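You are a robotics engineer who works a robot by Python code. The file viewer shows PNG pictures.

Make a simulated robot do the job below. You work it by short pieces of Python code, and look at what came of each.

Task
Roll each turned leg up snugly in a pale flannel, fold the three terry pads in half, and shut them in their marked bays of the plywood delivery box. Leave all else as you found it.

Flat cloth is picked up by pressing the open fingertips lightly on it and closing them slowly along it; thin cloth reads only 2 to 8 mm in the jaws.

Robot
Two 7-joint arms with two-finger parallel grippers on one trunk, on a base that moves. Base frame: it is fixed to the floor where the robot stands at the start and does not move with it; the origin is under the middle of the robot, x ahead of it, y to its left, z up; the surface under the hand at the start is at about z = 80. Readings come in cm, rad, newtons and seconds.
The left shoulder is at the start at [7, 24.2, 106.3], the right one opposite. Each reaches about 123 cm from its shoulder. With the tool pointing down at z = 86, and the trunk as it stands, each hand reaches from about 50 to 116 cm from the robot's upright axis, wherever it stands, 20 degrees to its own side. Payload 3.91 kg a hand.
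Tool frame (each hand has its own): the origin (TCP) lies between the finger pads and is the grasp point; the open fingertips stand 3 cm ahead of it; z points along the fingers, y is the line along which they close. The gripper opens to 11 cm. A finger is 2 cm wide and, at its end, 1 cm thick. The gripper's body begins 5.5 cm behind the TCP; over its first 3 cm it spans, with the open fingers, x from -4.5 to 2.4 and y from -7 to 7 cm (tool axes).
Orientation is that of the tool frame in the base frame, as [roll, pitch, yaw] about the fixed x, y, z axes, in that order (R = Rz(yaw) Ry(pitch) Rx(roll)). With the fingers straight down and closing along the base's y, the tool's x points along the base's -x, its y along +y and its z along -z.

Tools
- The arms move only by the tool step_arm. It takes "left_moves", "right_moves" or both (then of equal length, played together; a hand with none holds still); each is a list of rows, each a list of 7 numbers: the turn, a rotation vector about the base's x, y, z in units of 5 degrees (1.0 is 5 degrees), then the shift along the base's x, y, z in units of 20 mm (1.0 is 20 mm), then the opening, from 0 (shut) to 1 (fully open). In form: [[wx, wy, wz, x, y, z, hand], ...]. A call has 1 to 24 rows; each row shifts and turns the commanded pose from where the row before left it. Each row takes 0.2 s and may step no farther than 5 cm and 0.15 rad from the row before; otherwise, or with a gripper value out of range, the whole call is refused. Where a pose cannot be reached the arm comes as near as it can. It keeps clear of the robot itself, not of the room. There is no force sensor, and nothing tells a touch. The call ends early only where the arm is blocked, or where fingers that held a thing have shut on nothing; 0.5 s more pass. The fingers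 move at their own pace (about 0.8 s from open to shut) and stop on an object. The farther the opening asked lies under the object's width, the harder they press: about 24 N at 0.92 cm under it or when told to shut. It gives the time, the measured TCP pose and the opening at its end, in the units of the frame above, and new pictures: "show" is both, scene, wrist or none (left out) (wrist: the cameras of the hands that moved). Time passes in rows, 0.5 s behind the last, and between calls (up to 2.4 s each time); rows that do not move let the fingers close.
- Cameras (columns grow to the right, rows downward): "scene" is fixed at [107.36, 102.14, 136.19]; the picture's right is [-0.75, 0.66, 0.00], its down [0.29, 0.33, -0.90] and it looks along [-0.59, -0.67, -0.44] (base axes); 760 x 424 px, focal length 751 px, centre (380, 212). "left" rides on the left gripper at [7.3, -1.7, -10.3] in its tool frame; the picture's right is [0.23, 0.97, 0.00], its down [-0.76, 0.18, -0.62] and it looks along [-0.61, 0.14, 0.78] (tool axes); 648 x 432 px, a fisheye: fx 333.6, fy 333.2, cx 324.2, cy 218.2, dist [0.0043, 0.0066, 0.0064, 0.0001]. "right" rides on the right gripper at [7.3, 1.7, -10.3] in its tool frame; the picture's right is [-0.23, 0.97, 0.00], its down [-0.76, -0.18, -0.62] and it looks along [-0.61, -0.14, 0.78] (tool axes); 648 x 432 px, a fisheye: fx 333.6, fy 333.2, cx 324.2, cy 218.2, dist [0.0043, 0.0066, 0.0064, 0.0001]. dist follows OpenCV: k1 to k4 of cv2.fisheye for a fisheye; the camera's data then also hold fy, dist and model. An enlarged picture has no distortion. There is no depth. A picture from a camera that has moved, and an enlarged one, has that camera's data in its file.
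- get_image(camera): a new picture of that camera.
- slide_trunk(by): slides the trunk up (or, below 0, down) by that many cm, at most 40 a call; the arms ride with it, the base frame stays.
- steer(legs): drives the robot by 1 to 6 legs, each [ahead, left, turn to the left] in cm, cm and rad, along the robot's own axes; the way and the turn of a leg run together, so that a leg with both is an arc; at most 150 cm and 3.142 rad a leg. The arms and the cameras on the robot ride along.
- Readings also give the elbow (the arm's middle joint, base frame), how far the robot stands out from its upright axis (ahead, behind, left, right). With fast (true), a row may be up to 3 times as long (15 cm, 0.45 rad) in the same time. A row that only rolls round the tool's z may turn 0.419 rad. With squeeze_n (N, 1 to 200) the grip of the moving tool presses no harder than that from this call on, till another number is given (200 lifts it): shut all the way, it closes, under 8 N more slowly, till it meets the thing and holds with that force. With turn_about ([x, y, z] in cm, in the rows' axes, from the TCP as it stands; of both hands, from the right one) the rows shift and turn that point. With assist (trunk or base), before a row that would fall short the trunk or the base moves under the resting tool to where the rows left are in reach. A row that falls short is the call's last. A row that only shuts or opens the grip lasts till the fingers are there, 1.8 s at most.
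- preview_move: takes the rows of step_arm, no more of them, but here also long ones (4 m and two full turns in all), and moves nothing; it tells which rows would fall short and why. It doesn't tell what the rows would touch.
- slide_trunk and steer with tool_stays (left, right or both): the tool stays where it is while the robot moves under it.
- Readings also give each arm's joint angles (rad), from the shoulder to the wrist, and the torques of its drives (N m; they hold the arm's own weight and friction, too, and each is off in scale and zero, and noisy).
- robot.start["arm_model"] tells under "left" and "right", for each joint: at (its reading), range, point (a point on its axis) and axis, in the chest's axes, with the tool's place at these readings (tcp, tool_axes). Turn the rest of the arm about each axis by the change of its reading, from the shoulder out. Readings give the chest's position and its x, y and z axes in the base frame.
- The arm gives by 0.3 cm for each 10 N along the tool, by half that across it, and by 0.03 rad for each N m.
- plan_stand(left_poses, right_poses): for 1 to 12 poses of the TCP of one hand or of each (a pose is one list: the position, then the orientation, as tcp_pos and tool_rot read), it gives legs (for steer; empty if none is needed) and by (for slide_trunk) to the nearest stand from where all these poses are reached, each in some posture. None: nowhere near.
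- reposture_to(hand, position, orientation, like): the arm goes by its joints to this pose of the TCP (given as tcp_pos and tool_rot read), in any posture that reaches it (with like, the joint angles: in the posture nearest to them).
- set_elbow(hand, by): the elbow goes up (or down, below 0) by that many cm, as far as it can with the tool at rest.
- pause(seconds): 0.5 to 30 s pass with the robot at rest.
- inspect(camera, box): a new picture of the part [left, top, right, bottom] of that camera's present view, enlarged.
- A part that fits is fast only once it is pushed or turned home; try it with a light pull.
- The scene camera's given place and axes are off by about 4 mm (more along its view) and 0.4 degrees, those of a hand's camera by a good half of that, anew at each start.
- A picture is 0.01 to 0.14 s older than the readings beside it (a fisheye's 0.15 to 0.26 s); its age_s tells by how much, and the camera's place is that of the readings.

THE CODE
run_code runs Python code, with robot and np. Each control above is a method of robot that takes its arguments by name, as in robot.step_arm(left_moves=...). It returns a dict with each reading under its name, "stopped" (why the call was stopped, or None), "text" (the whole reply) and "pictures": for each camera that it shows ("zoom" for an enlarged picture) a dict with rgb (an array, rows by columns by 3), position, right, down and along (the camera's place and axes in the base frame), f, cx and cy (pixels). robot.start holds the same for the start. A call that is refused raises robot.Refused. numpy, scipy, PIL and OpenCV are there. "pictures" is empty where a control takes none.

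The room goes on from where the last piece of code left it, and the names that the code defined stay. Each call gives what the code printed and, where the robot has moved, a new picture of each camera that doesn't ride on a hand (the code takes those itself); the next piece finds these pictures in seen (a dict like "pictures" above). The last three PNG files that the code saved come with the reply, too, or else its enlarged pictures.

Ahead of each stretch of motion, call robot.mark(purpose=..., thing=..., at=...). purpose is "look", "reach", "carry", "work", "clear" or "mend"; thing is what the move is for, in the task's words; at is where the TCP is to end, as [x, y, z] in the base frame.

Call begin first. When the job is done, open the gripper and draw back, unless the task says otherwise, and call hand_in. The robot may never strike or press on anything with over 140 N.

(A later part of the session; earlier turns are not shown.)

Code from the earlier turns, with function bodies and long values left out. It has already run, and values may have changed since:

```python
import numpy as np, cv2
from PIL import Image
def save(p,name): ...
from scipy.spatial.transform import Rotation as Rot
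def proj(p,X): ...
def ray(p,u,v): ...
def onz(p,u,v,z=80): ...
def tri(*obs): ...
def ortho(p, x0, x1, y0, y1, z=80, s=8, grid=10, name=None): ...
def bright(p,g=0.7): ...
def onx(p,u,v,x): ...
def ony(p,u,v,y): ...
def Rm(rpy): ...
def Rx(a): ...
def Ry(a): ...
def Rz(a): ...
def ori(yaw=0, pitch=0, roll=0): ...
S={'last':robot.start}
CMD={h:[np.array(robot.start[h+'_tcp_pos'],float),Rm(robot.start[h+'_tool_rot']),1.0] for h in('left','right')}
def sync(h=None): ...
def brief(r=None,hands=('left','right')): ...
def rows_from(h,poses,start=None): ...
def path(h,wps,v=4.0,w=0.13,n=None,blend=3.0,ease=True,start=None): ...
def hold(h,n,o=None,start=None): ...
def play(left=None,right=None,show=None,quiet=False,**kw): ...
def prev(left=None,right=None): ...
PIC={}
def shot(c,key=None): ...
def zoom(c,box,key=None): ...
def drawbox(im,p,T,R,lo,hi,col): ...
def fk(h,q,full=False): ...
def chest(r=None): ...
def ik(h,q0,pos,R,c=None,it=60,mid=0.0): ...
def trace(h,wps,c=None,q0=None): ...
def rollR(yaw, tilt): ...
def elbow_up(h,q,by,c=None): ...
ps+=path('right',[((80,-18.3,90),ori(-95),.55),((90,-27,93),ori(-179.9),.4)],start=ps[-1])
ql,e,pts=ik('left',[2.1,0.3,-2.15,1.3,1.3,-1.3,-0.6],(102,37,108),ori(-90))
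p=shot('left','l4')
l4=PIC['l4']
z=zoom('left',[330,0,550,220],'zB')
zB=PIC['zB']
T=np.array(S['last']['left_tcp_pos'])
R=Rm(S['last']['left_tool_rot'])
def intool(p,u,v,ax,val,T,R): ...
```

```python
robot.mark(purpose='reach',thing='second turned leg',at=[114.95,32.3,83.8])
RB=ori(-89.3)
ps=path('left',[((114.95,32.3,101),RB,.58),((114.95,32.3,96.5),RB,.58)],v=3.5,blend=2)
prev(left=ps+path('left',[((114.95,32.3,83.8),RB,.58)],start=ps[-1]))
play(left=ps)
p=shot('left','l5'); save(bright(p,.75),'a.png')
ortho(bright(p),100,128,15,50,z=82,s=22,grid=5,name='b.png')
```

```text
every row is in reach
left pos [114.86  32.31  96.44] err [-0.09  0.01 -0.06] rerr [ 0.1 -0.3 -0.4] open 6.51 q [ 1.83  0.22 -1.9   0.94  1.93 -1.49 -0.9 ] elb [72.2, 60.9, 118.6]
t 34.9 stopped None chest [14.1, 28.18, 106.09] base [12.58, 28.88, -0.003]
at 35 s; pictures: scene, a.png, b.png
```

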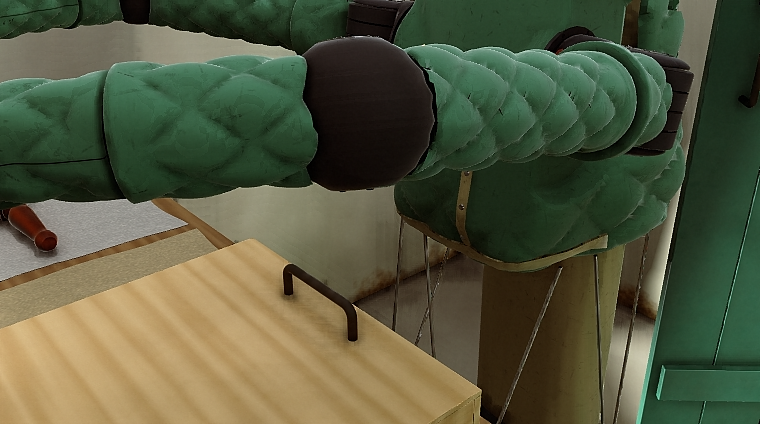

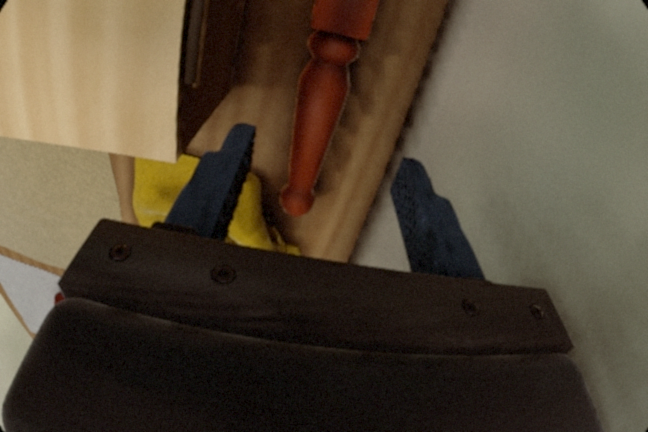

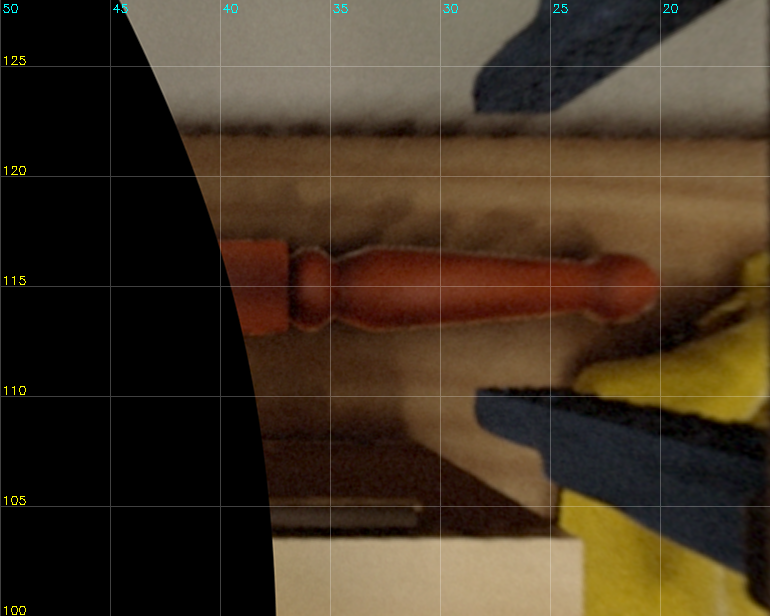

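```python
print(onz(PIC['l5'],197,85,92),onz(PIC['l5'],176,162,92.3))
ps=path('left',[((115.0,32.3,83.8),RB,.58)],v=3)
ps+=hold('left',1,0.0,start=ps[-1])
play(left=ps)
p=shot('left'); save(bright(p,.75),'a.png')
```

```text
[108.4   34.46  92.  ] [107.53  30.23  92.3 ]
left pos [114.94  32.34  83.75] err [-0.06  0.04 -0.05] rerr [ 0.1 -0.2 -0.4] open 3.97 q [ 1.7   0.22 -1.93  0.95  1.86 -1.37 -0.88] elb [73.3, 61.0, 112.0]
t 37.1 stopped None chest [14.12, 28.16, 106.08] base [12.58, 28.88, -0.003]
at 37 s; pictures: scene, a.png
```

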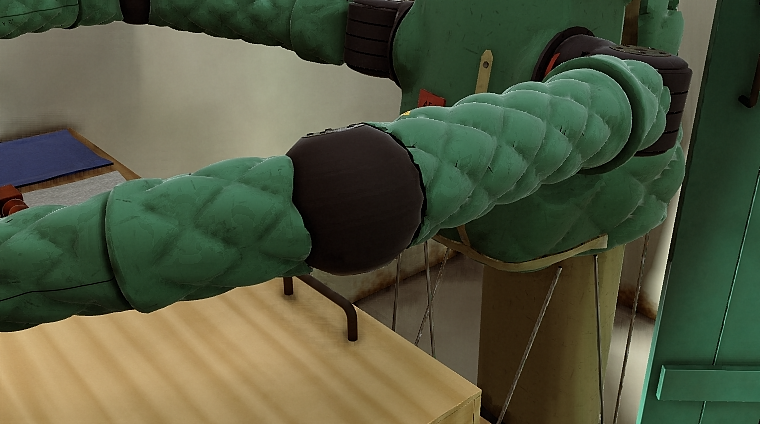

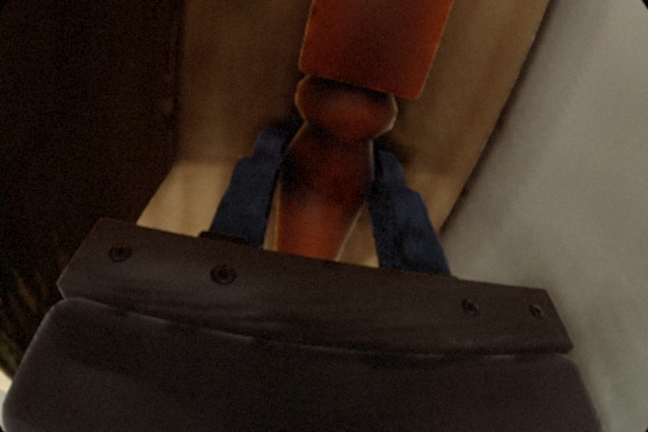

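```python
robot.mark(purpose='carry',thing='second turned leg onto the beige flannel',at=[80.1,15.4,84.05])
RB2=ori(-89.3)
ps=path('left',[((115.0,32.3,99),RB),((100,18,99),RB2),((81,15.4,92),RB2),((80.1,15.4,84.05),RB2)],v=4,blend=2.5)
prev(left=ps)
play(left=ps)
p=shot('left'); save(bright(p,.75),'a.png')
```

```text
every row is in reach
left pos [80.04 15.41 84.03] err [-0.06  0.01 -0.02] rerr [-0.1 -0.1 -0.3] open 3.97 q [ 1.89  0.24 -1.97  1.82  1.8  -1.18 -0.08] elb [71.2, 62.0, 121.5]
t 41.7 stopped None chest [14.0, 28.11, 106.17] base [12.58, 28.88, -0.003]
at 42 s; pictures: scene, a.png
```

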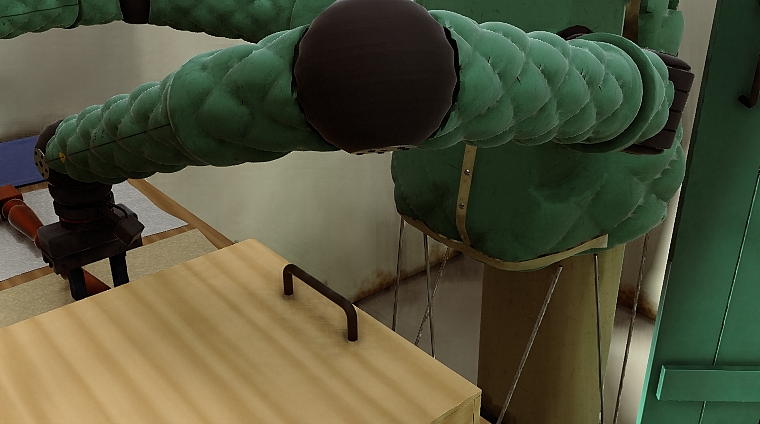

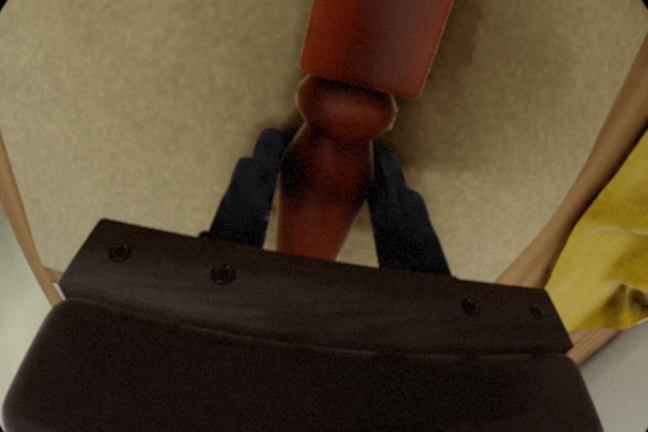

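```python
robot.mark(purpose='reach',thing='far corners of the white flannel',at=[92.8,-5.7,86.5])
R180=ori(-179.99)
pl=hold('left',2,.55)
pl+=path('left',[((80.5,14.5,90.5),ori(-92),.55),((91,-3,91),ori(-170),.37),((92.8,-5.6,86.5),R180,.365)],start=pl[-1])
pr=hold('right',len(pl)-6)+path('right',[((92.7,-29,86.5),R180,.365)],n=6)
prev(left=pl,right=pr)
play(left=pl,right=pr)
pL=shot('left','l6'); pR=shot('right','r6')
Image.fromarray(np.hstack([bright(pL,.6)['rgb'],bright(pR,.6)['rgb']])).save('a.png')
Image.fromarray(np.hstack([ortho(bright(pL,.6),82,100,-15,5,z=80.2,s=30,grid=2),ortho(bright(pR,.6),82,100,-40,-20,z=80.2,s=30,grid=2)])).save('b.png')
print(S['last']['left_joint torques'],S['last']['right_joint torques'])
```

```text
every row is in reach
left pos [92.82 -5.61 86.48] err [ 0.02 -0.01 -0.02] rerr [-0.1  0.1 -0. ] open 3.97 q [ 1.72 -0.16 -1.78  1.12  1.8  -1.42 -1.9 ] elb [72.4, 40.8, 113.0]
right pos [ 92.76 -28.98  86.47] err [ 0.06  0.02 -0.03] rerr [-0.2  0.1  0.2] open 4.16 q [ 1.68  1.17 -1.7   1.57 -1.54  1.53  0.39] elb [44.2, -44.1, 108.2]
t 47.3 stopped None chest [14.06, 27.93, 106.01] base [12.58, 28.88, -0.003]
[69.45, 3.35, 22.37, -3.39, 0.18, -0.06, -0.06] [34.29, -2.84, 20.41, -4.7, -0.04, 0.33, 0.29]
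at 47 s; pictures: scene, a.png, b.png
```

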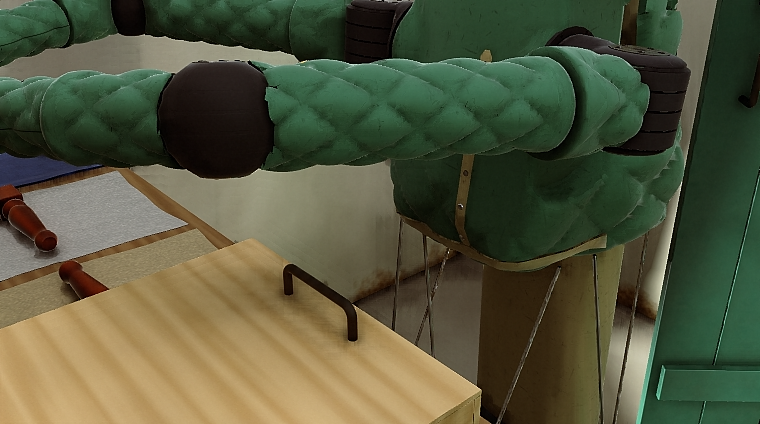

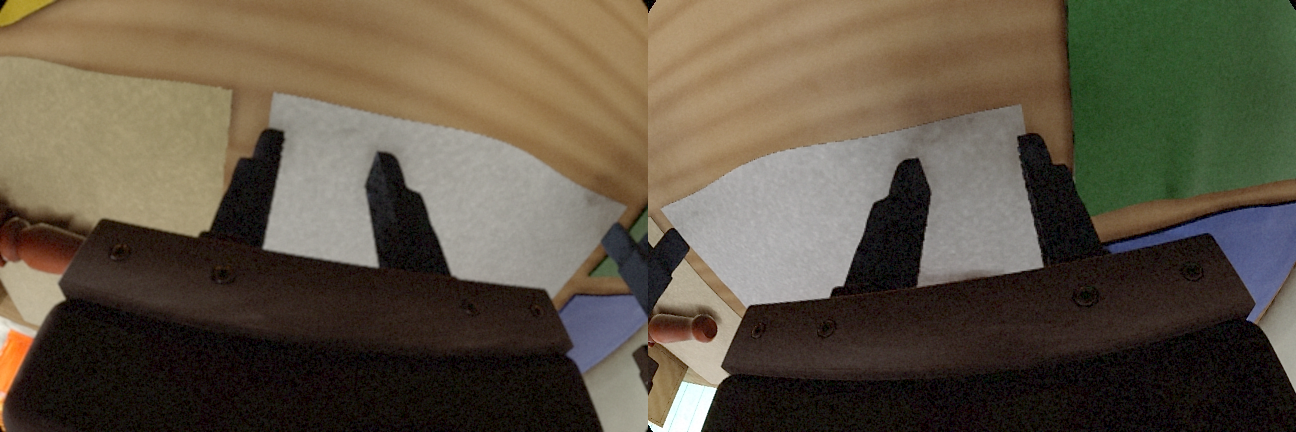

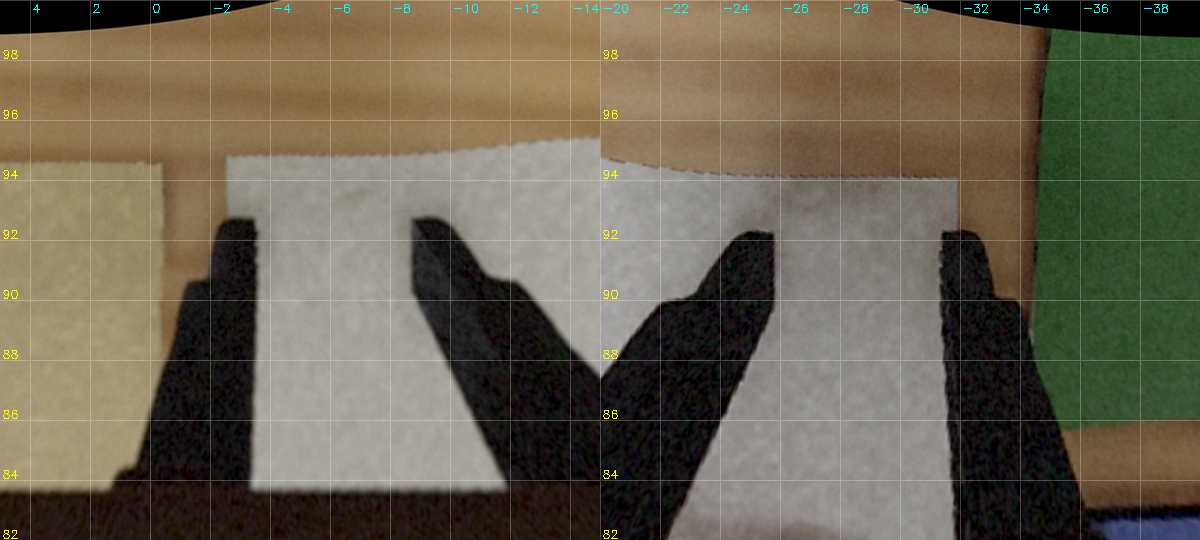

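```python
print(tri((pL,273,93),(pR,15,207)),tri((pL,629,204),(pR,374,105)), tri((pL,273,93),(PIC['r4'],51,137)), tri((pR,374,105),(PIC['r4'],383,30)))
robot.mark(purpose='reach',thing='far corners of the white flannel',at=[93.3,-5.8,83.1])
pl=path('left',[((93.3,-5.8,83.1),R180)],v=1.0); pr=path('right',[((92.7,-28.7,83.1),R180)],v=1.0)
play(left=pl,right=pr)
print(S['last']['left_joint torques'],S['last']['right_joint torques'])
pL=shot('left'); pR=shot('right')
Image.fromarray(np.hstack([bright(pL,.6)['rgb'],bright(pR,.6)['rgb']])).save('a.png')
```

```text
(array([94.6 , -2.56, 80.27]), array([0.14, 0.14])) (array([ 94.31, -31.96,  80.17]), array([0.32, 0.32])) (array([94.76, -2.57, 80.48]), array([0.06, 0.06])) (array([ 94.27, -31.93,  80.99]), array([0.02, 0.02]))
left pos [93.36 -5.79 83.13] err [0.06 0.01 0.03] rerr [-0.1  0.1 -0. ] open 3.95 q [ 1.67 -0.17 -1.79  1.09  1.77 -1.4  -1.91] elb [72.5, 40.2, 110.6]
right pos [ 92.64 -28.65  83.16] err [-0.06  0.05  0.06] rerr [-0.1  0.1  0.2] open 3.89 q [ 1.63  1.17 -1.7   1.57 -1.56  1.49  0.4 ] elb [44.4, -44.1, 107.1]
t 48.9 stopped None chest [14.01, 27.95, 106.02] base [12.58, 28.88, -0.003]
[66.19, 2.22, 21.06, -3.83, 0.06, -0.26, -0.13] [30.56, -3.17, 20.55, -4.85, -0.06, 0.39, 0.19]
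at 49 s; pictures: scene, a.png
```

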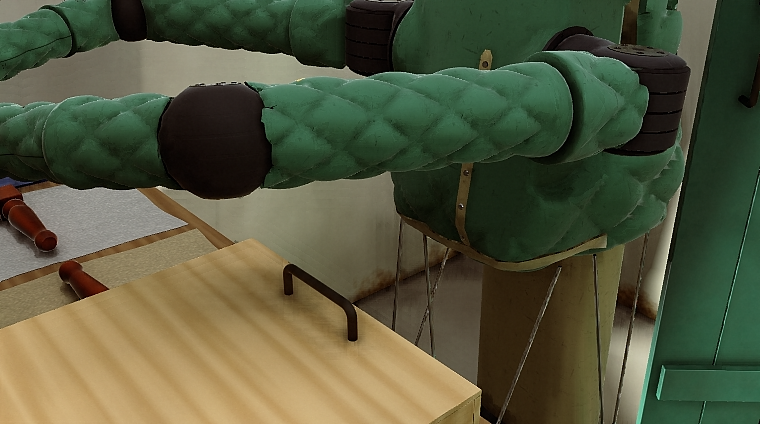

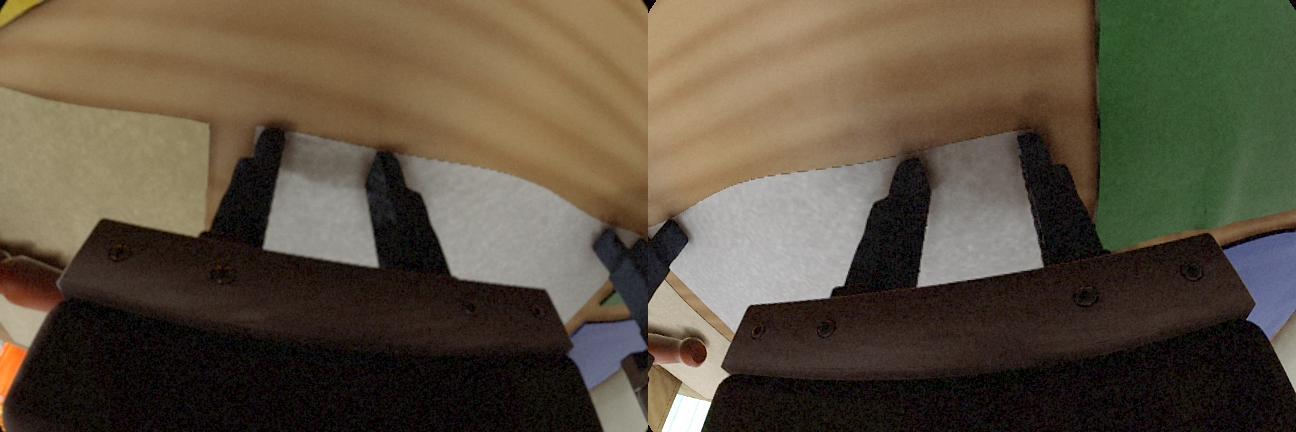

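```python
def pinch(h,shift,o0=4.0,dz=0.0,step=0.5):
    p,R,o=CMD[h]; out=[]; os_=list(np.arange(o0-step,1.4,-step))
    for w in os_:
        out.append((p+np.array(shift)*(o0-w)/o0+[0,0,dz],R,w/11))
    q=p+np.array(shift)*.85+[0,0,dz]
    out+=[(q,R,0.0),(p+np.array(shift)+[0,0,dz],R,0.0)]
    out+=[out[-1]]*2
    return out
robot.mark(purpose='work',thing='pinch the white flannel\'s far corners',at=[93.3,-7.3,83.05])
play(left=pinch('left',(0,-1.5,0),dz=-.06),right=pinch('right',(0,1.5,0),dz=-.05))
print(S['last']['left_joint torques'],S['last']['right_joint torques'])
def both(name='a.png',g=.6):
    a=shot('left','L'); b=shot('right','R')
    Image.fromarray(np.hstack([bright(a,g)['rgb'],bright(b,g)['rgb']])).save(name); return a,b
pL,pR=both()
```

```text
left pos [93.32 -7.3  83.12] err [0.02 0.   0.08] rerr [-0.1 -0.1 -0. ] open 0.19 q [ 1.67 -0.2  -1.8   1.05  1.78 -1.39 -1.92] elb [72.1, 38.5, 110.6]
right pos [ 92.66 -27.23  83.15] err [-0.04 -0.03  0.1 ] rerr [-0.2 -0.   0.1] open 0.19 q [ 1.65  1.16 -1.72  1.59 -1.55  1.48  0.43] elb [44.8, -43.8, 107.4]
t 50.8 stopped None chest [13.99, 27.95, 105.99] base [12.58, 28.88, -0.003]
[67.17, 1.47, 20.71, -2.76, 0.12, 0.17, -0.03] [30.91, -4.07, 19.89, -5.1, 0.33, 0.44, 0.52]
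at 51 s; pictures: scene, a.png
```

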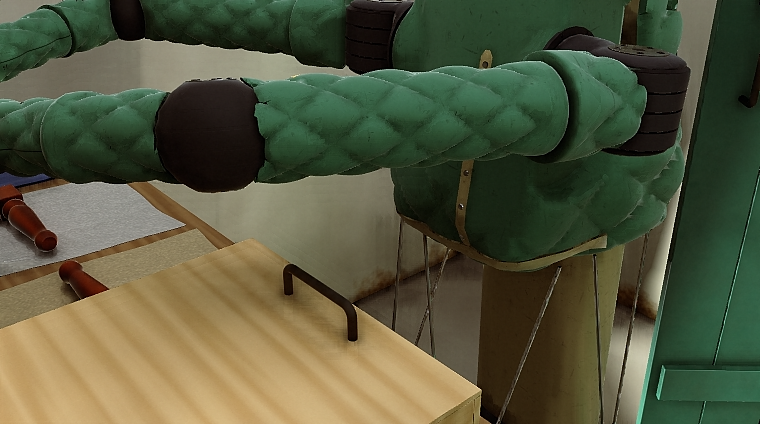

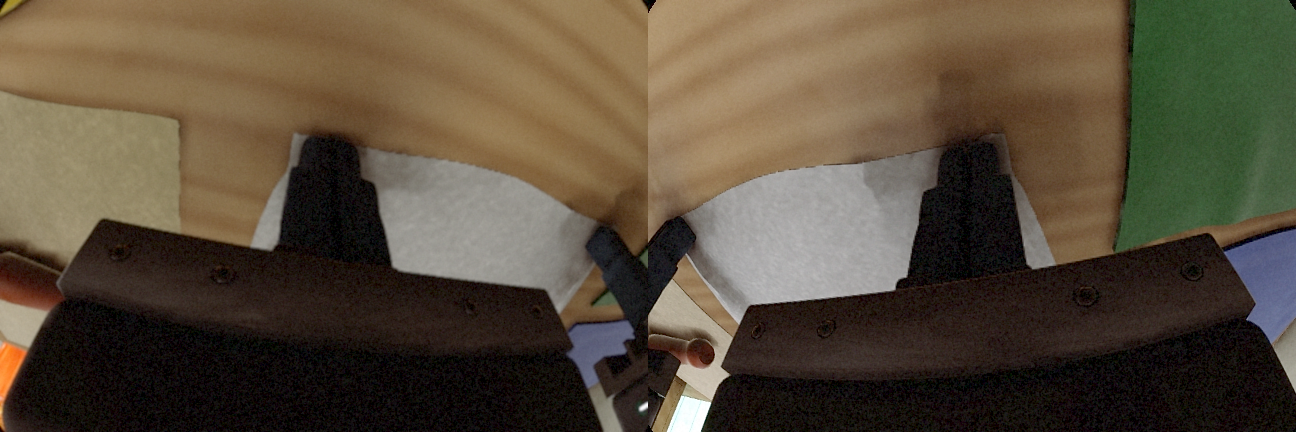

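```python
def flap_E(kind,xl,L,phi,z0=80.12):
    """exit point of a flap wound by phi (deg) round the leg (rolling toward -x); L = length from the leg's foot point"""
    a=np.radians(phi)
    if kind=='block':
        if phi<=90: c=np.array([xl+2.0,z0]); r=L-2.0
        else: c=np.array([xl+2.0,z0+4.05]); r=L-6.05
    else:
        rb=kind; c=np.array([xl+rb*np.sin(a),z0+rb-rb*np.cos(a)]); r=L-rb*a
    return c+r*np.array([np.cos(a),np.sin(a)])
def flap_path(h,kind,xl,slack,phi1=160,pitch1=55,n=18,dy=0):
    p0,R0,o=CMD[h]; e=np.array([-1.0,0,3.0]) if R0[0,0]>0 else np.array([1.0,0,3.0])
    E0=p0+R0@e; L=E0[0]-xl; out=[]
    wt=np.ones(n); wt[0]=.5; wt[-1]=.5; wt[-2]=.8
    for f in np.cumsum(wt)/wt.sum():
        ph=f*phi1; E=flap_E(kind,xl,L-slack*min(1,f*3),ph)
        R=Ry(-pitch1*f)@R0
        out.append((np.array([E[0],E0[1]+dy*f,E[1]])-R@e,R,0.0))
    return out
pl=flap_path('left',1.8,79.7,1.2); pr=flap_path('right','block',79.7,0.5)
print(np.round(pl[-1][0],1),np.round(pr[-1][0],1))
prev(left=pl,right=pr)
for h,pp in(('left',pl),('right',pr)):
    q=np.array(S['last'][h+'_joint angles'])
    for p_,R_,_ in pp: q,e,pts=ik(h,q,p_,R_)
    print(h,np.round(q,2),np.round(pts[3]),np.round(pts[5]))
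```

```text
[72.4 -7.3 88.3] [ 74.7 -27.2  88.6]
every row is in reach
left [ 2.05 -0.3  -2.01  1.82  1.05 -1.42 -0.88] [ 66.  33. 128.] [57. -7. 99.]
right [ 1.65  1.73 -1.77  2.29 -2.38  0.74  0.91] [ 15. -51. 104.] [ 59. -27.  99.]
at 51 s; pictures: scene
```

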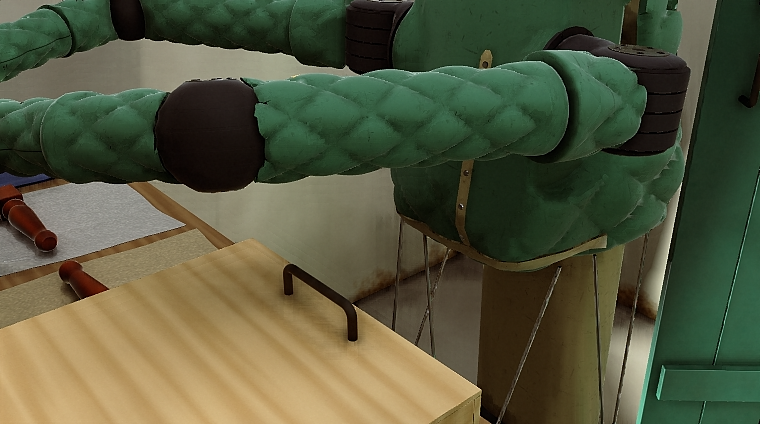

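```python
robot.mark(purpose='work',thing='white flannel edge over the leg',at=[float(x) for x in pr[-1][0]])
play(left=pl,right=pr)
pL,pR=both()
z=zoom('scene',[0,140,220,300]); save(bright(z,.7),'b.png')
```

```text
left pos [72.48 -7.34 88.33] err [ 0.04 -0.04 -0.  ] rerr [ 0.1  0.3 -0.4] open 0.19 q [ 1.99 -0.27 -1.97  1.82  1.01 -1.49 -0.92] elb [67.2, 34.8, 125.8]
right pos [ 74.72 -27.17  88.53] err [ 0.03  0.03 -0.04] rerr [0.1 0.2 0.3] open 0.19 q [ 1.64  1.74 -1.77  2.29 -2.37  0.73  0.9 ] elb [14.3, -49.6, 105.0]
t 54.9 stopped None chest [13.65, 27.85, 106.08] base [12.58, 28.88, -0.003]
at 55 s; pictures: scene, a.png, b.png
```

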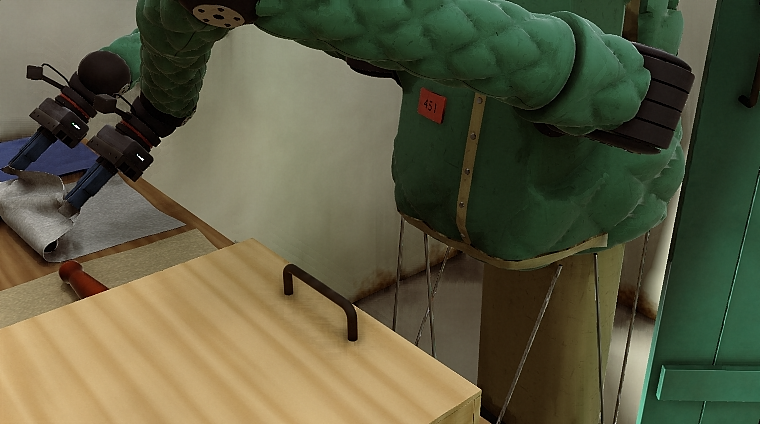

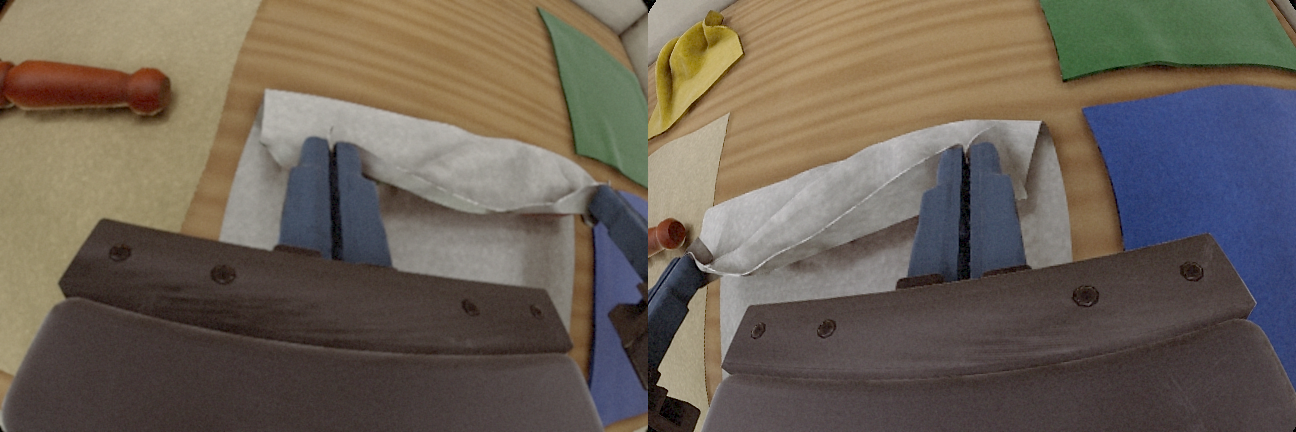

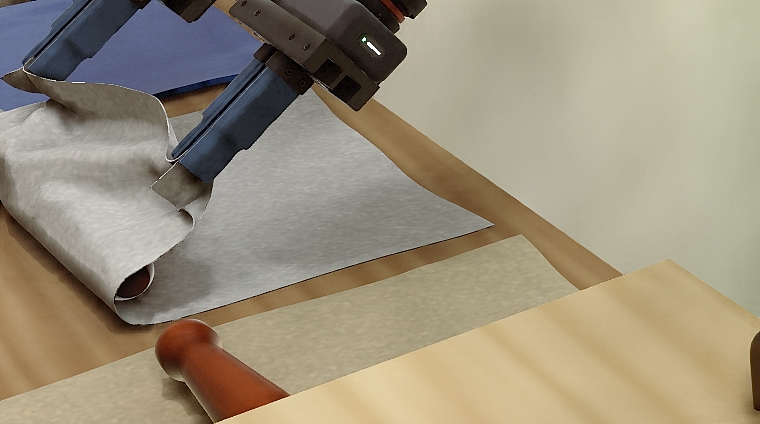

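```python
robot.mark(purpose='clear',thing='white flannel edge',at=[68,-26,95])
def letgo(h,d,back,o=.3):
    p,R,_=CMD[h]; q=p+np.array(d)
    ps=path(h,[(q,R,0)],n=3,ease=False)
    ps+=[(q,R,o)]
    ps+=path(h,[(q+np.array(back),R,o)],start=ps[-1],n=5)
    return ps
play(left=letgo('left',(-.6,0,-1.8),(-6,0,5.5)),right=letgo('right',(-.7,0,-1.3),(-5,0,6)))
pL,pR=both()
z=zoom('scene',[0,150,180,290]); save(bright(z,.7),'b.png')
```

```text
left pos [65.86 -7.3  91.97] err [ 0.02  0.   -0.06] rerr [-0.1  0.1 -0.3] open 3.3 q [ 1.98 -0.27 -1.85  1.91  1.03 -1.64 -0.9 ] elb [67.3, 34.8, 125.5]
right pos [ 69.02 -27.22  93.27] err [ 0.03 -0.02 -0.  ] rerr [ 0.2  0.3 -0.3] open 3.3 q [ 1.66  1.86 -1.67  2.39 -2.23  0.8   0.8 ] elb [8.0, -48.5, 104.7]
t 57.6 stopped None chest [13.57, 27.86, 106.04] base [12.58, 28.88, -0.003]
at 58 s; pictures: scene, a.png, b.png
```

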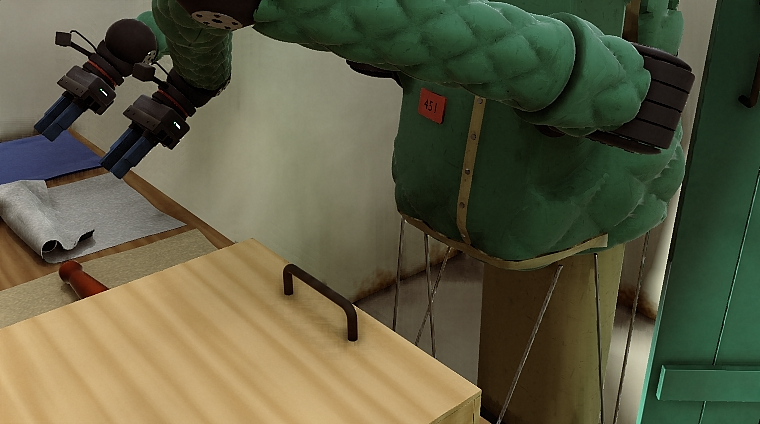

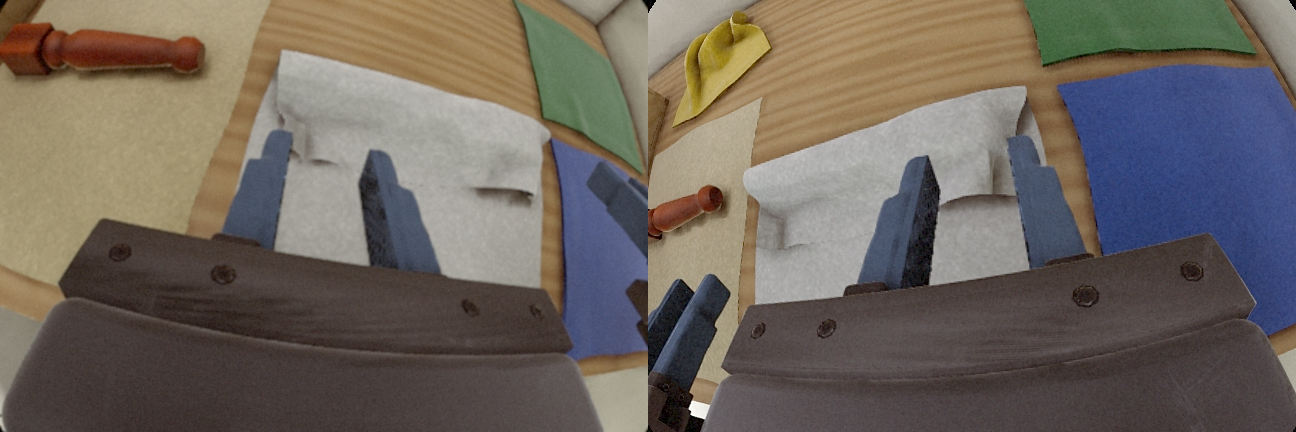

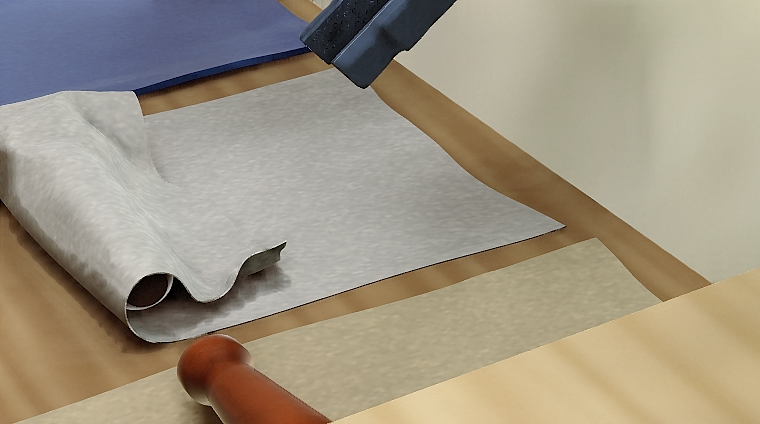

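```python
PIC['L7']=pL;PIC['R7']=pR
Image.fromarray(np.vstack([np.hstack([ortho(bright(p_,.8),66,88,-36,2,z=zz,s=18,grid=2) for p_ in(pL,pR)]) for zz in(80.3,83.5)])).save('a.png')
a=zoom('left',[250,30,570,230]); b=zoom('right',[80,60,410,280])
Image.fromarray(np.hstack([bright(a,.9)['rgb'],bright(b,.9)['rgb']])).save('b.png')
```

```text
at 58 s; pictures: a.png, b.png
```

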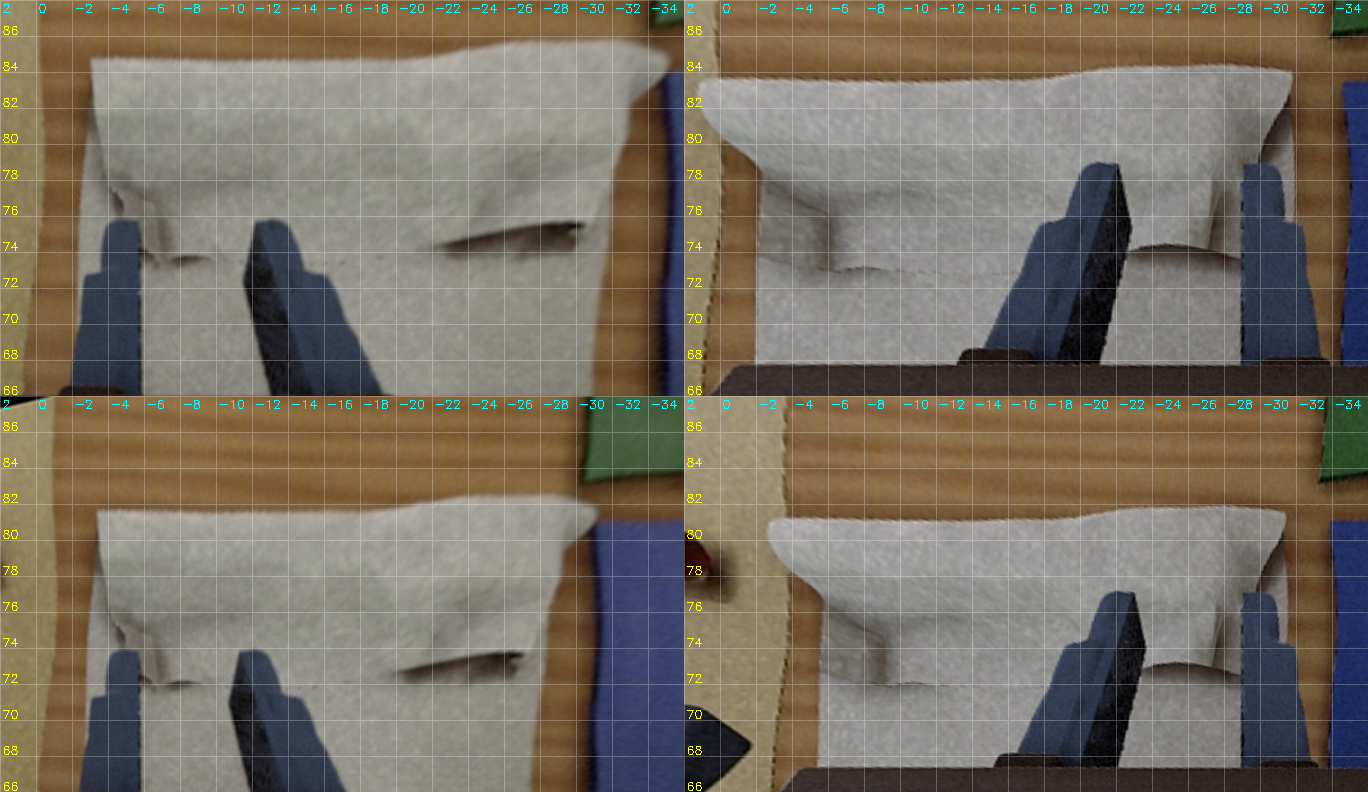

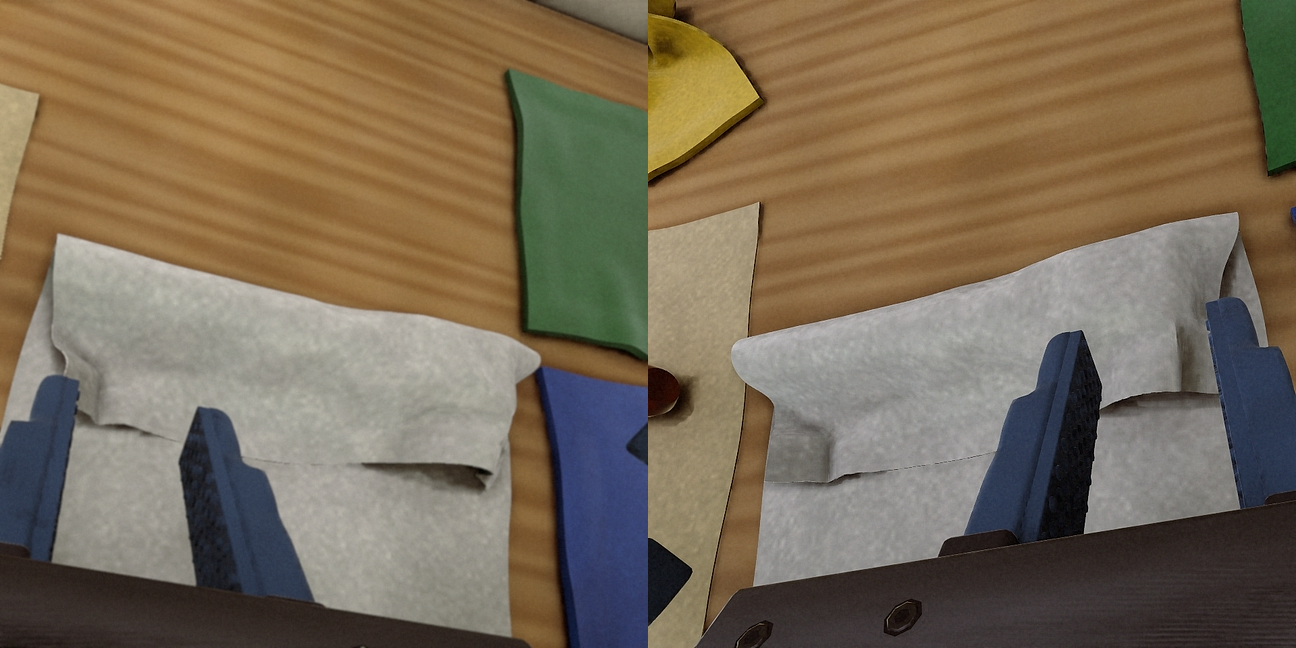

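```python
def gp(x,y,z,tilt,yaw=-90,ext=2.4,side=0.0):
    R=rollR(yaw,tilt); n=Ry(-tilt)@np.array([1.,0,0])
    return np.array([x,y,z])-ext*R[:,2]+side*n,R
RLw=Rz(-55)@Ry(-72)@R180
pl=path('left',[((64,5,95),RLw,.3)],v=3,w=.12)
g0=gp(79.7,-18.1,82.15,-22,side=-.3); g1=gp(79.7,-18.1,82.15,-22,ext=8,side=-.3)
pr=path('right',[((76,-23,95),rollR(-125,15),.5),(g1[0],g1[1],.57),(g0[0],g0[1],.57)],v=3,w=.135,blend=2)
print(len(pl),len(pr)); prev(left=pl+[pl[-1]]*(len(pr)-len(pl)),right=pr)
def simq(h,pp):
    q=np.array(S['last'][h+'_joint angles']); E=[]
    for p_,R_,_ in pp: q,e,pts=ik(h,q,p_,R_); E.append(pts[3])
    E=np.array(E); print(h,'q',np.round(q,2),'elbow',np.round(E[-1]),'min',np.round(E.min(0)),'max',np.round(E.max(0)),'wrist',np.round(pts[5]),'e %.2f'%e)
simq('left',pl);simq('right',pr)
```

```text
10 19
every row is in reach
left q [ 2.05  0.18 -2.08  2.36  0.06 -0.99 -1.02] elbow [ 68.  58. 130.] min [ 67.  35. 126.] max [ 68.  58. 131.] wrist [ 54.  20. 101.] e 0.00
right q [ 1.55  1.15 -1.61  1.79 -1.37  1.83 -0.91] elbow [ 45. -45. 105.] min [ 10. -51. 104.] max [ 46. -44. 106.] wrist [ 87. -18. 102.] e 0.00
at 58 s; pictures: scene
```

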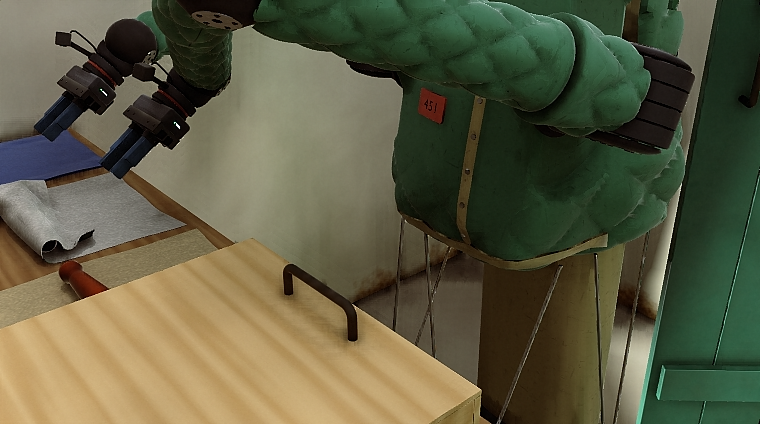

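```python
robot.mark(purpose='reach',thing='leg in the white flannel',at=[float(x) for x in g0[0]])
play(left=pl,right=pr)
pL,pR=both()
z=zoom('scene',[0,150,180,290]); save(bright(z,.7),'b.png')
print(S['last']['right_joint torques'])
```

```text
left pos [64.07  5.07 94.96] err [ 0.07  0.07 -0.04] rerr [ 0.4 -0.1 -0.1] open 3.3 q [ 2.04  0.18 -2.05  2.36  0.09 -1.01 -1.07] elb [68.8, 58.9, 128.9]
right pos [ 80.38 -18.06  84.49] err [0.06 0.04 0.  ] rerr [-0.1 -0.2  0.1] open 6.38 q [ 1.55  1.18 -1.6   1.81 -1.37  1.82 -0.91] elb [44.2, -44.2, 105.5]
t 62.0 stopped None chest [13.9, 28.13, 106.13] base [12.58, 28.88, -0.003]
[30.57, 1.72, 21.32, -4.66, 0.45, 0.72, 0.15]
at 62 s; pictures: scene, a.png, b.png
```

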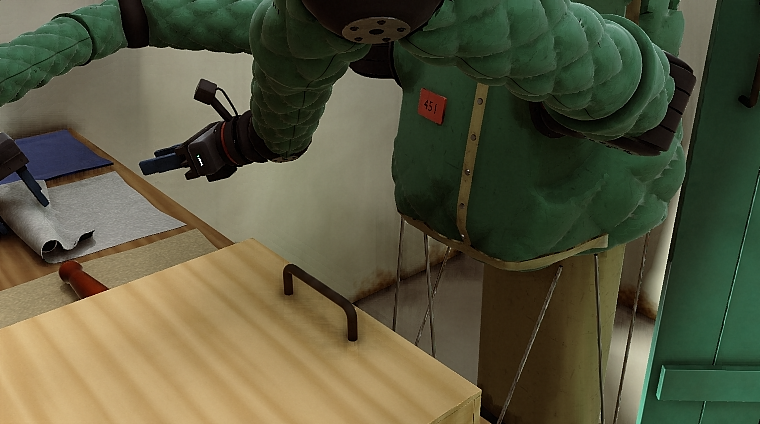

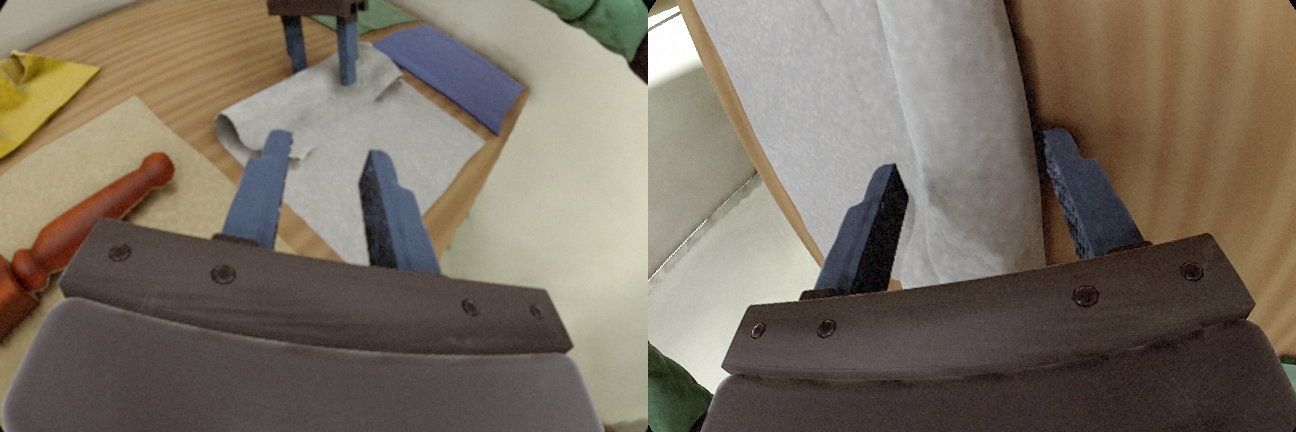

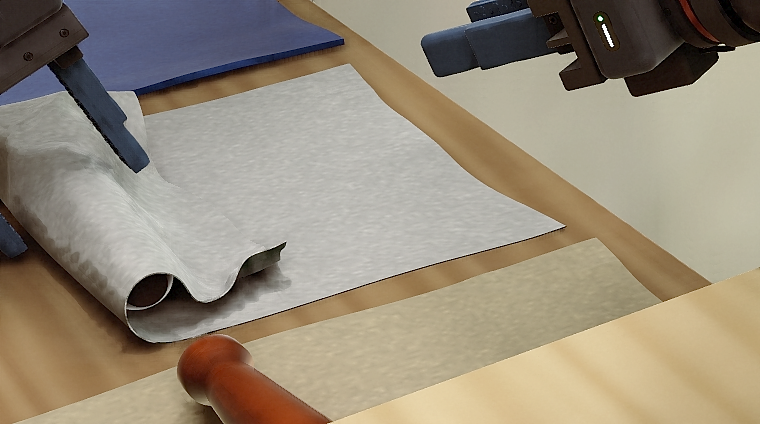

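```python
robot.mark(purpose='work',thing='roll the leg in the white flannel',at=[79,-18.1,88.5])
g=gp(79.7,-18.1,82.15,-22)
play(right=[(g[0],g[1],.45),(g[0],g[1],0.0),(g[0],g[1],0.0),(g[0],g[1],0.0)])
if S['last']['right_opening']>3.5:
    ps=[(*gp(79.7-.6*f,-18.1,82.15+4.0*f,-22+37*f),0.0) for f in (.08,.25,.43,.61,.79,.93,1)]
    play(right=ps)
pL,pR=both()
z=zoom('scene',[0,150,180,290]); save(bright(z,.7),'b.png')
z=zoom('left',[200,20,440,200]); save(bright(z,.8),'c.png')
```

```text
right pos [ 80.62 -18.13  84.4 ] err [ 0.02 -0.03  0.02] rerr [ 0.2 -0.   0. ] open 4.14 q [ 1.54  1.17 -1.6   1.8  -1.37  1.82 -0.92] elb [44.3, -44.1, 105.5]
t 63.1 stopped None chest [13.89, 28.13, 106.13] base [12.58, 28.88, -0.003]
right pos [ 78.48 -18.08  88.43] err [ 0.    0.02 -0.04] rerr [ 0.3 -0.1  0. ] open 4.09 q [ 1.53  1.39 -1.5   2.13 -1.74  1.4  -0.83] elb [33.1, -48.3, 106.0]
t 65.0 stopped None chest [13.78, 28.1, 106.13] base [12.58, 28.88, -0.003]
at 65 s; pictures: scene, a.png, b.png, c.png
```

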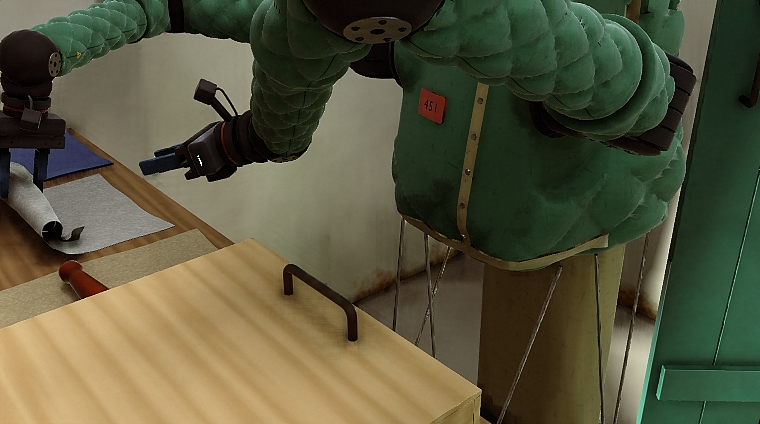

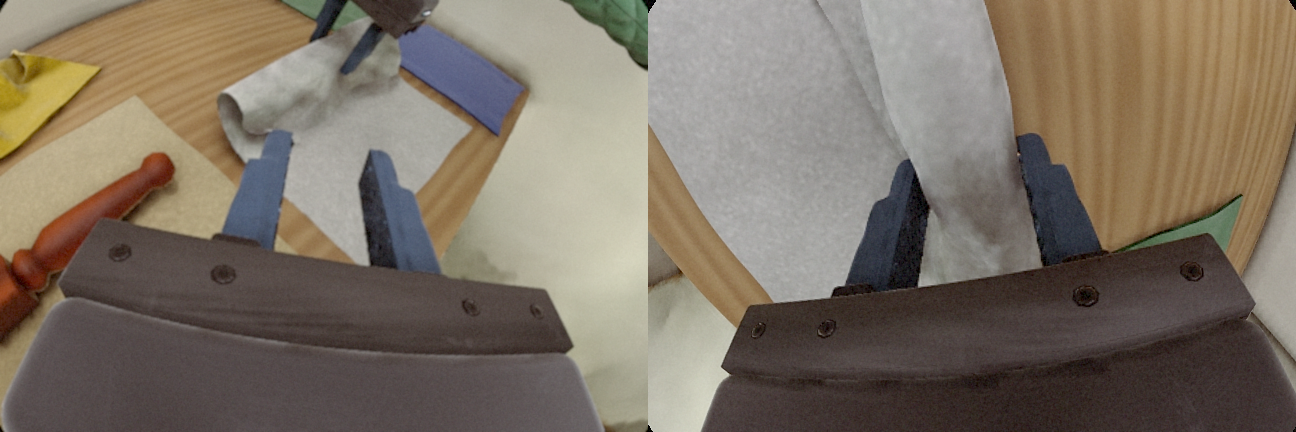

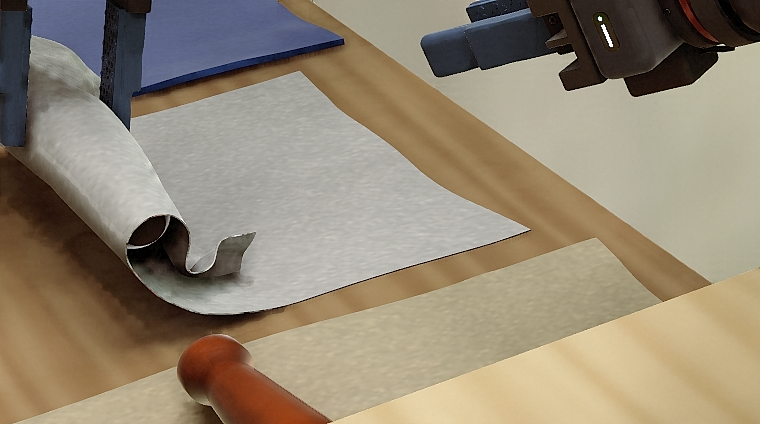

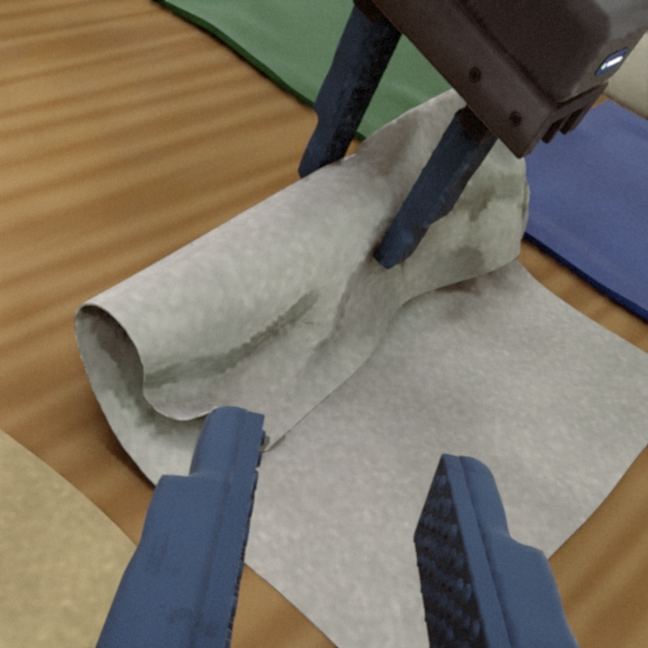

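```python
ps=[(*gp(79.1,-18.1,86.15+.6*f,15+52*f),0.0) for f in (.07,.2,.34,.48,.62,.76,.9,1)]
prev(right=ps); simq('right',ps)
play(right=ps)
pL,pR=both()
z=zoom('scene',[0,150,180,290]); save(bright(z,.7),'b.png')
z=zoom('left',[200,20,440,200]); save(bright(z,.8),'c.png')
```

```text
every row is in reach
right q [ 2.12  1.6  -2.37  2.37 -2.84  0.8  -0.18] elbow [ 22. -51. 104.] min [ 22. -51. 104.] max [ 33. -49. 105.] wrist [ 59. -18.  95.] e 1.12
right pos [ 76.86 -18.08  87.65] err [-0.03  0.02 -0.04] rerr [-0.2 -0.1 -0.2] open 4.09 q [-0.13  0.92  0.22  2.38 -2.64  1.04 -0.98] elb [19.2, -39.1, 73.7]
t 70.6 stopped None chest [13.67, 28.15, 106.09] base [12.58, 28.87, -0.003]
at 71 s; pictures: scene, a.png, b.png, c.png
```

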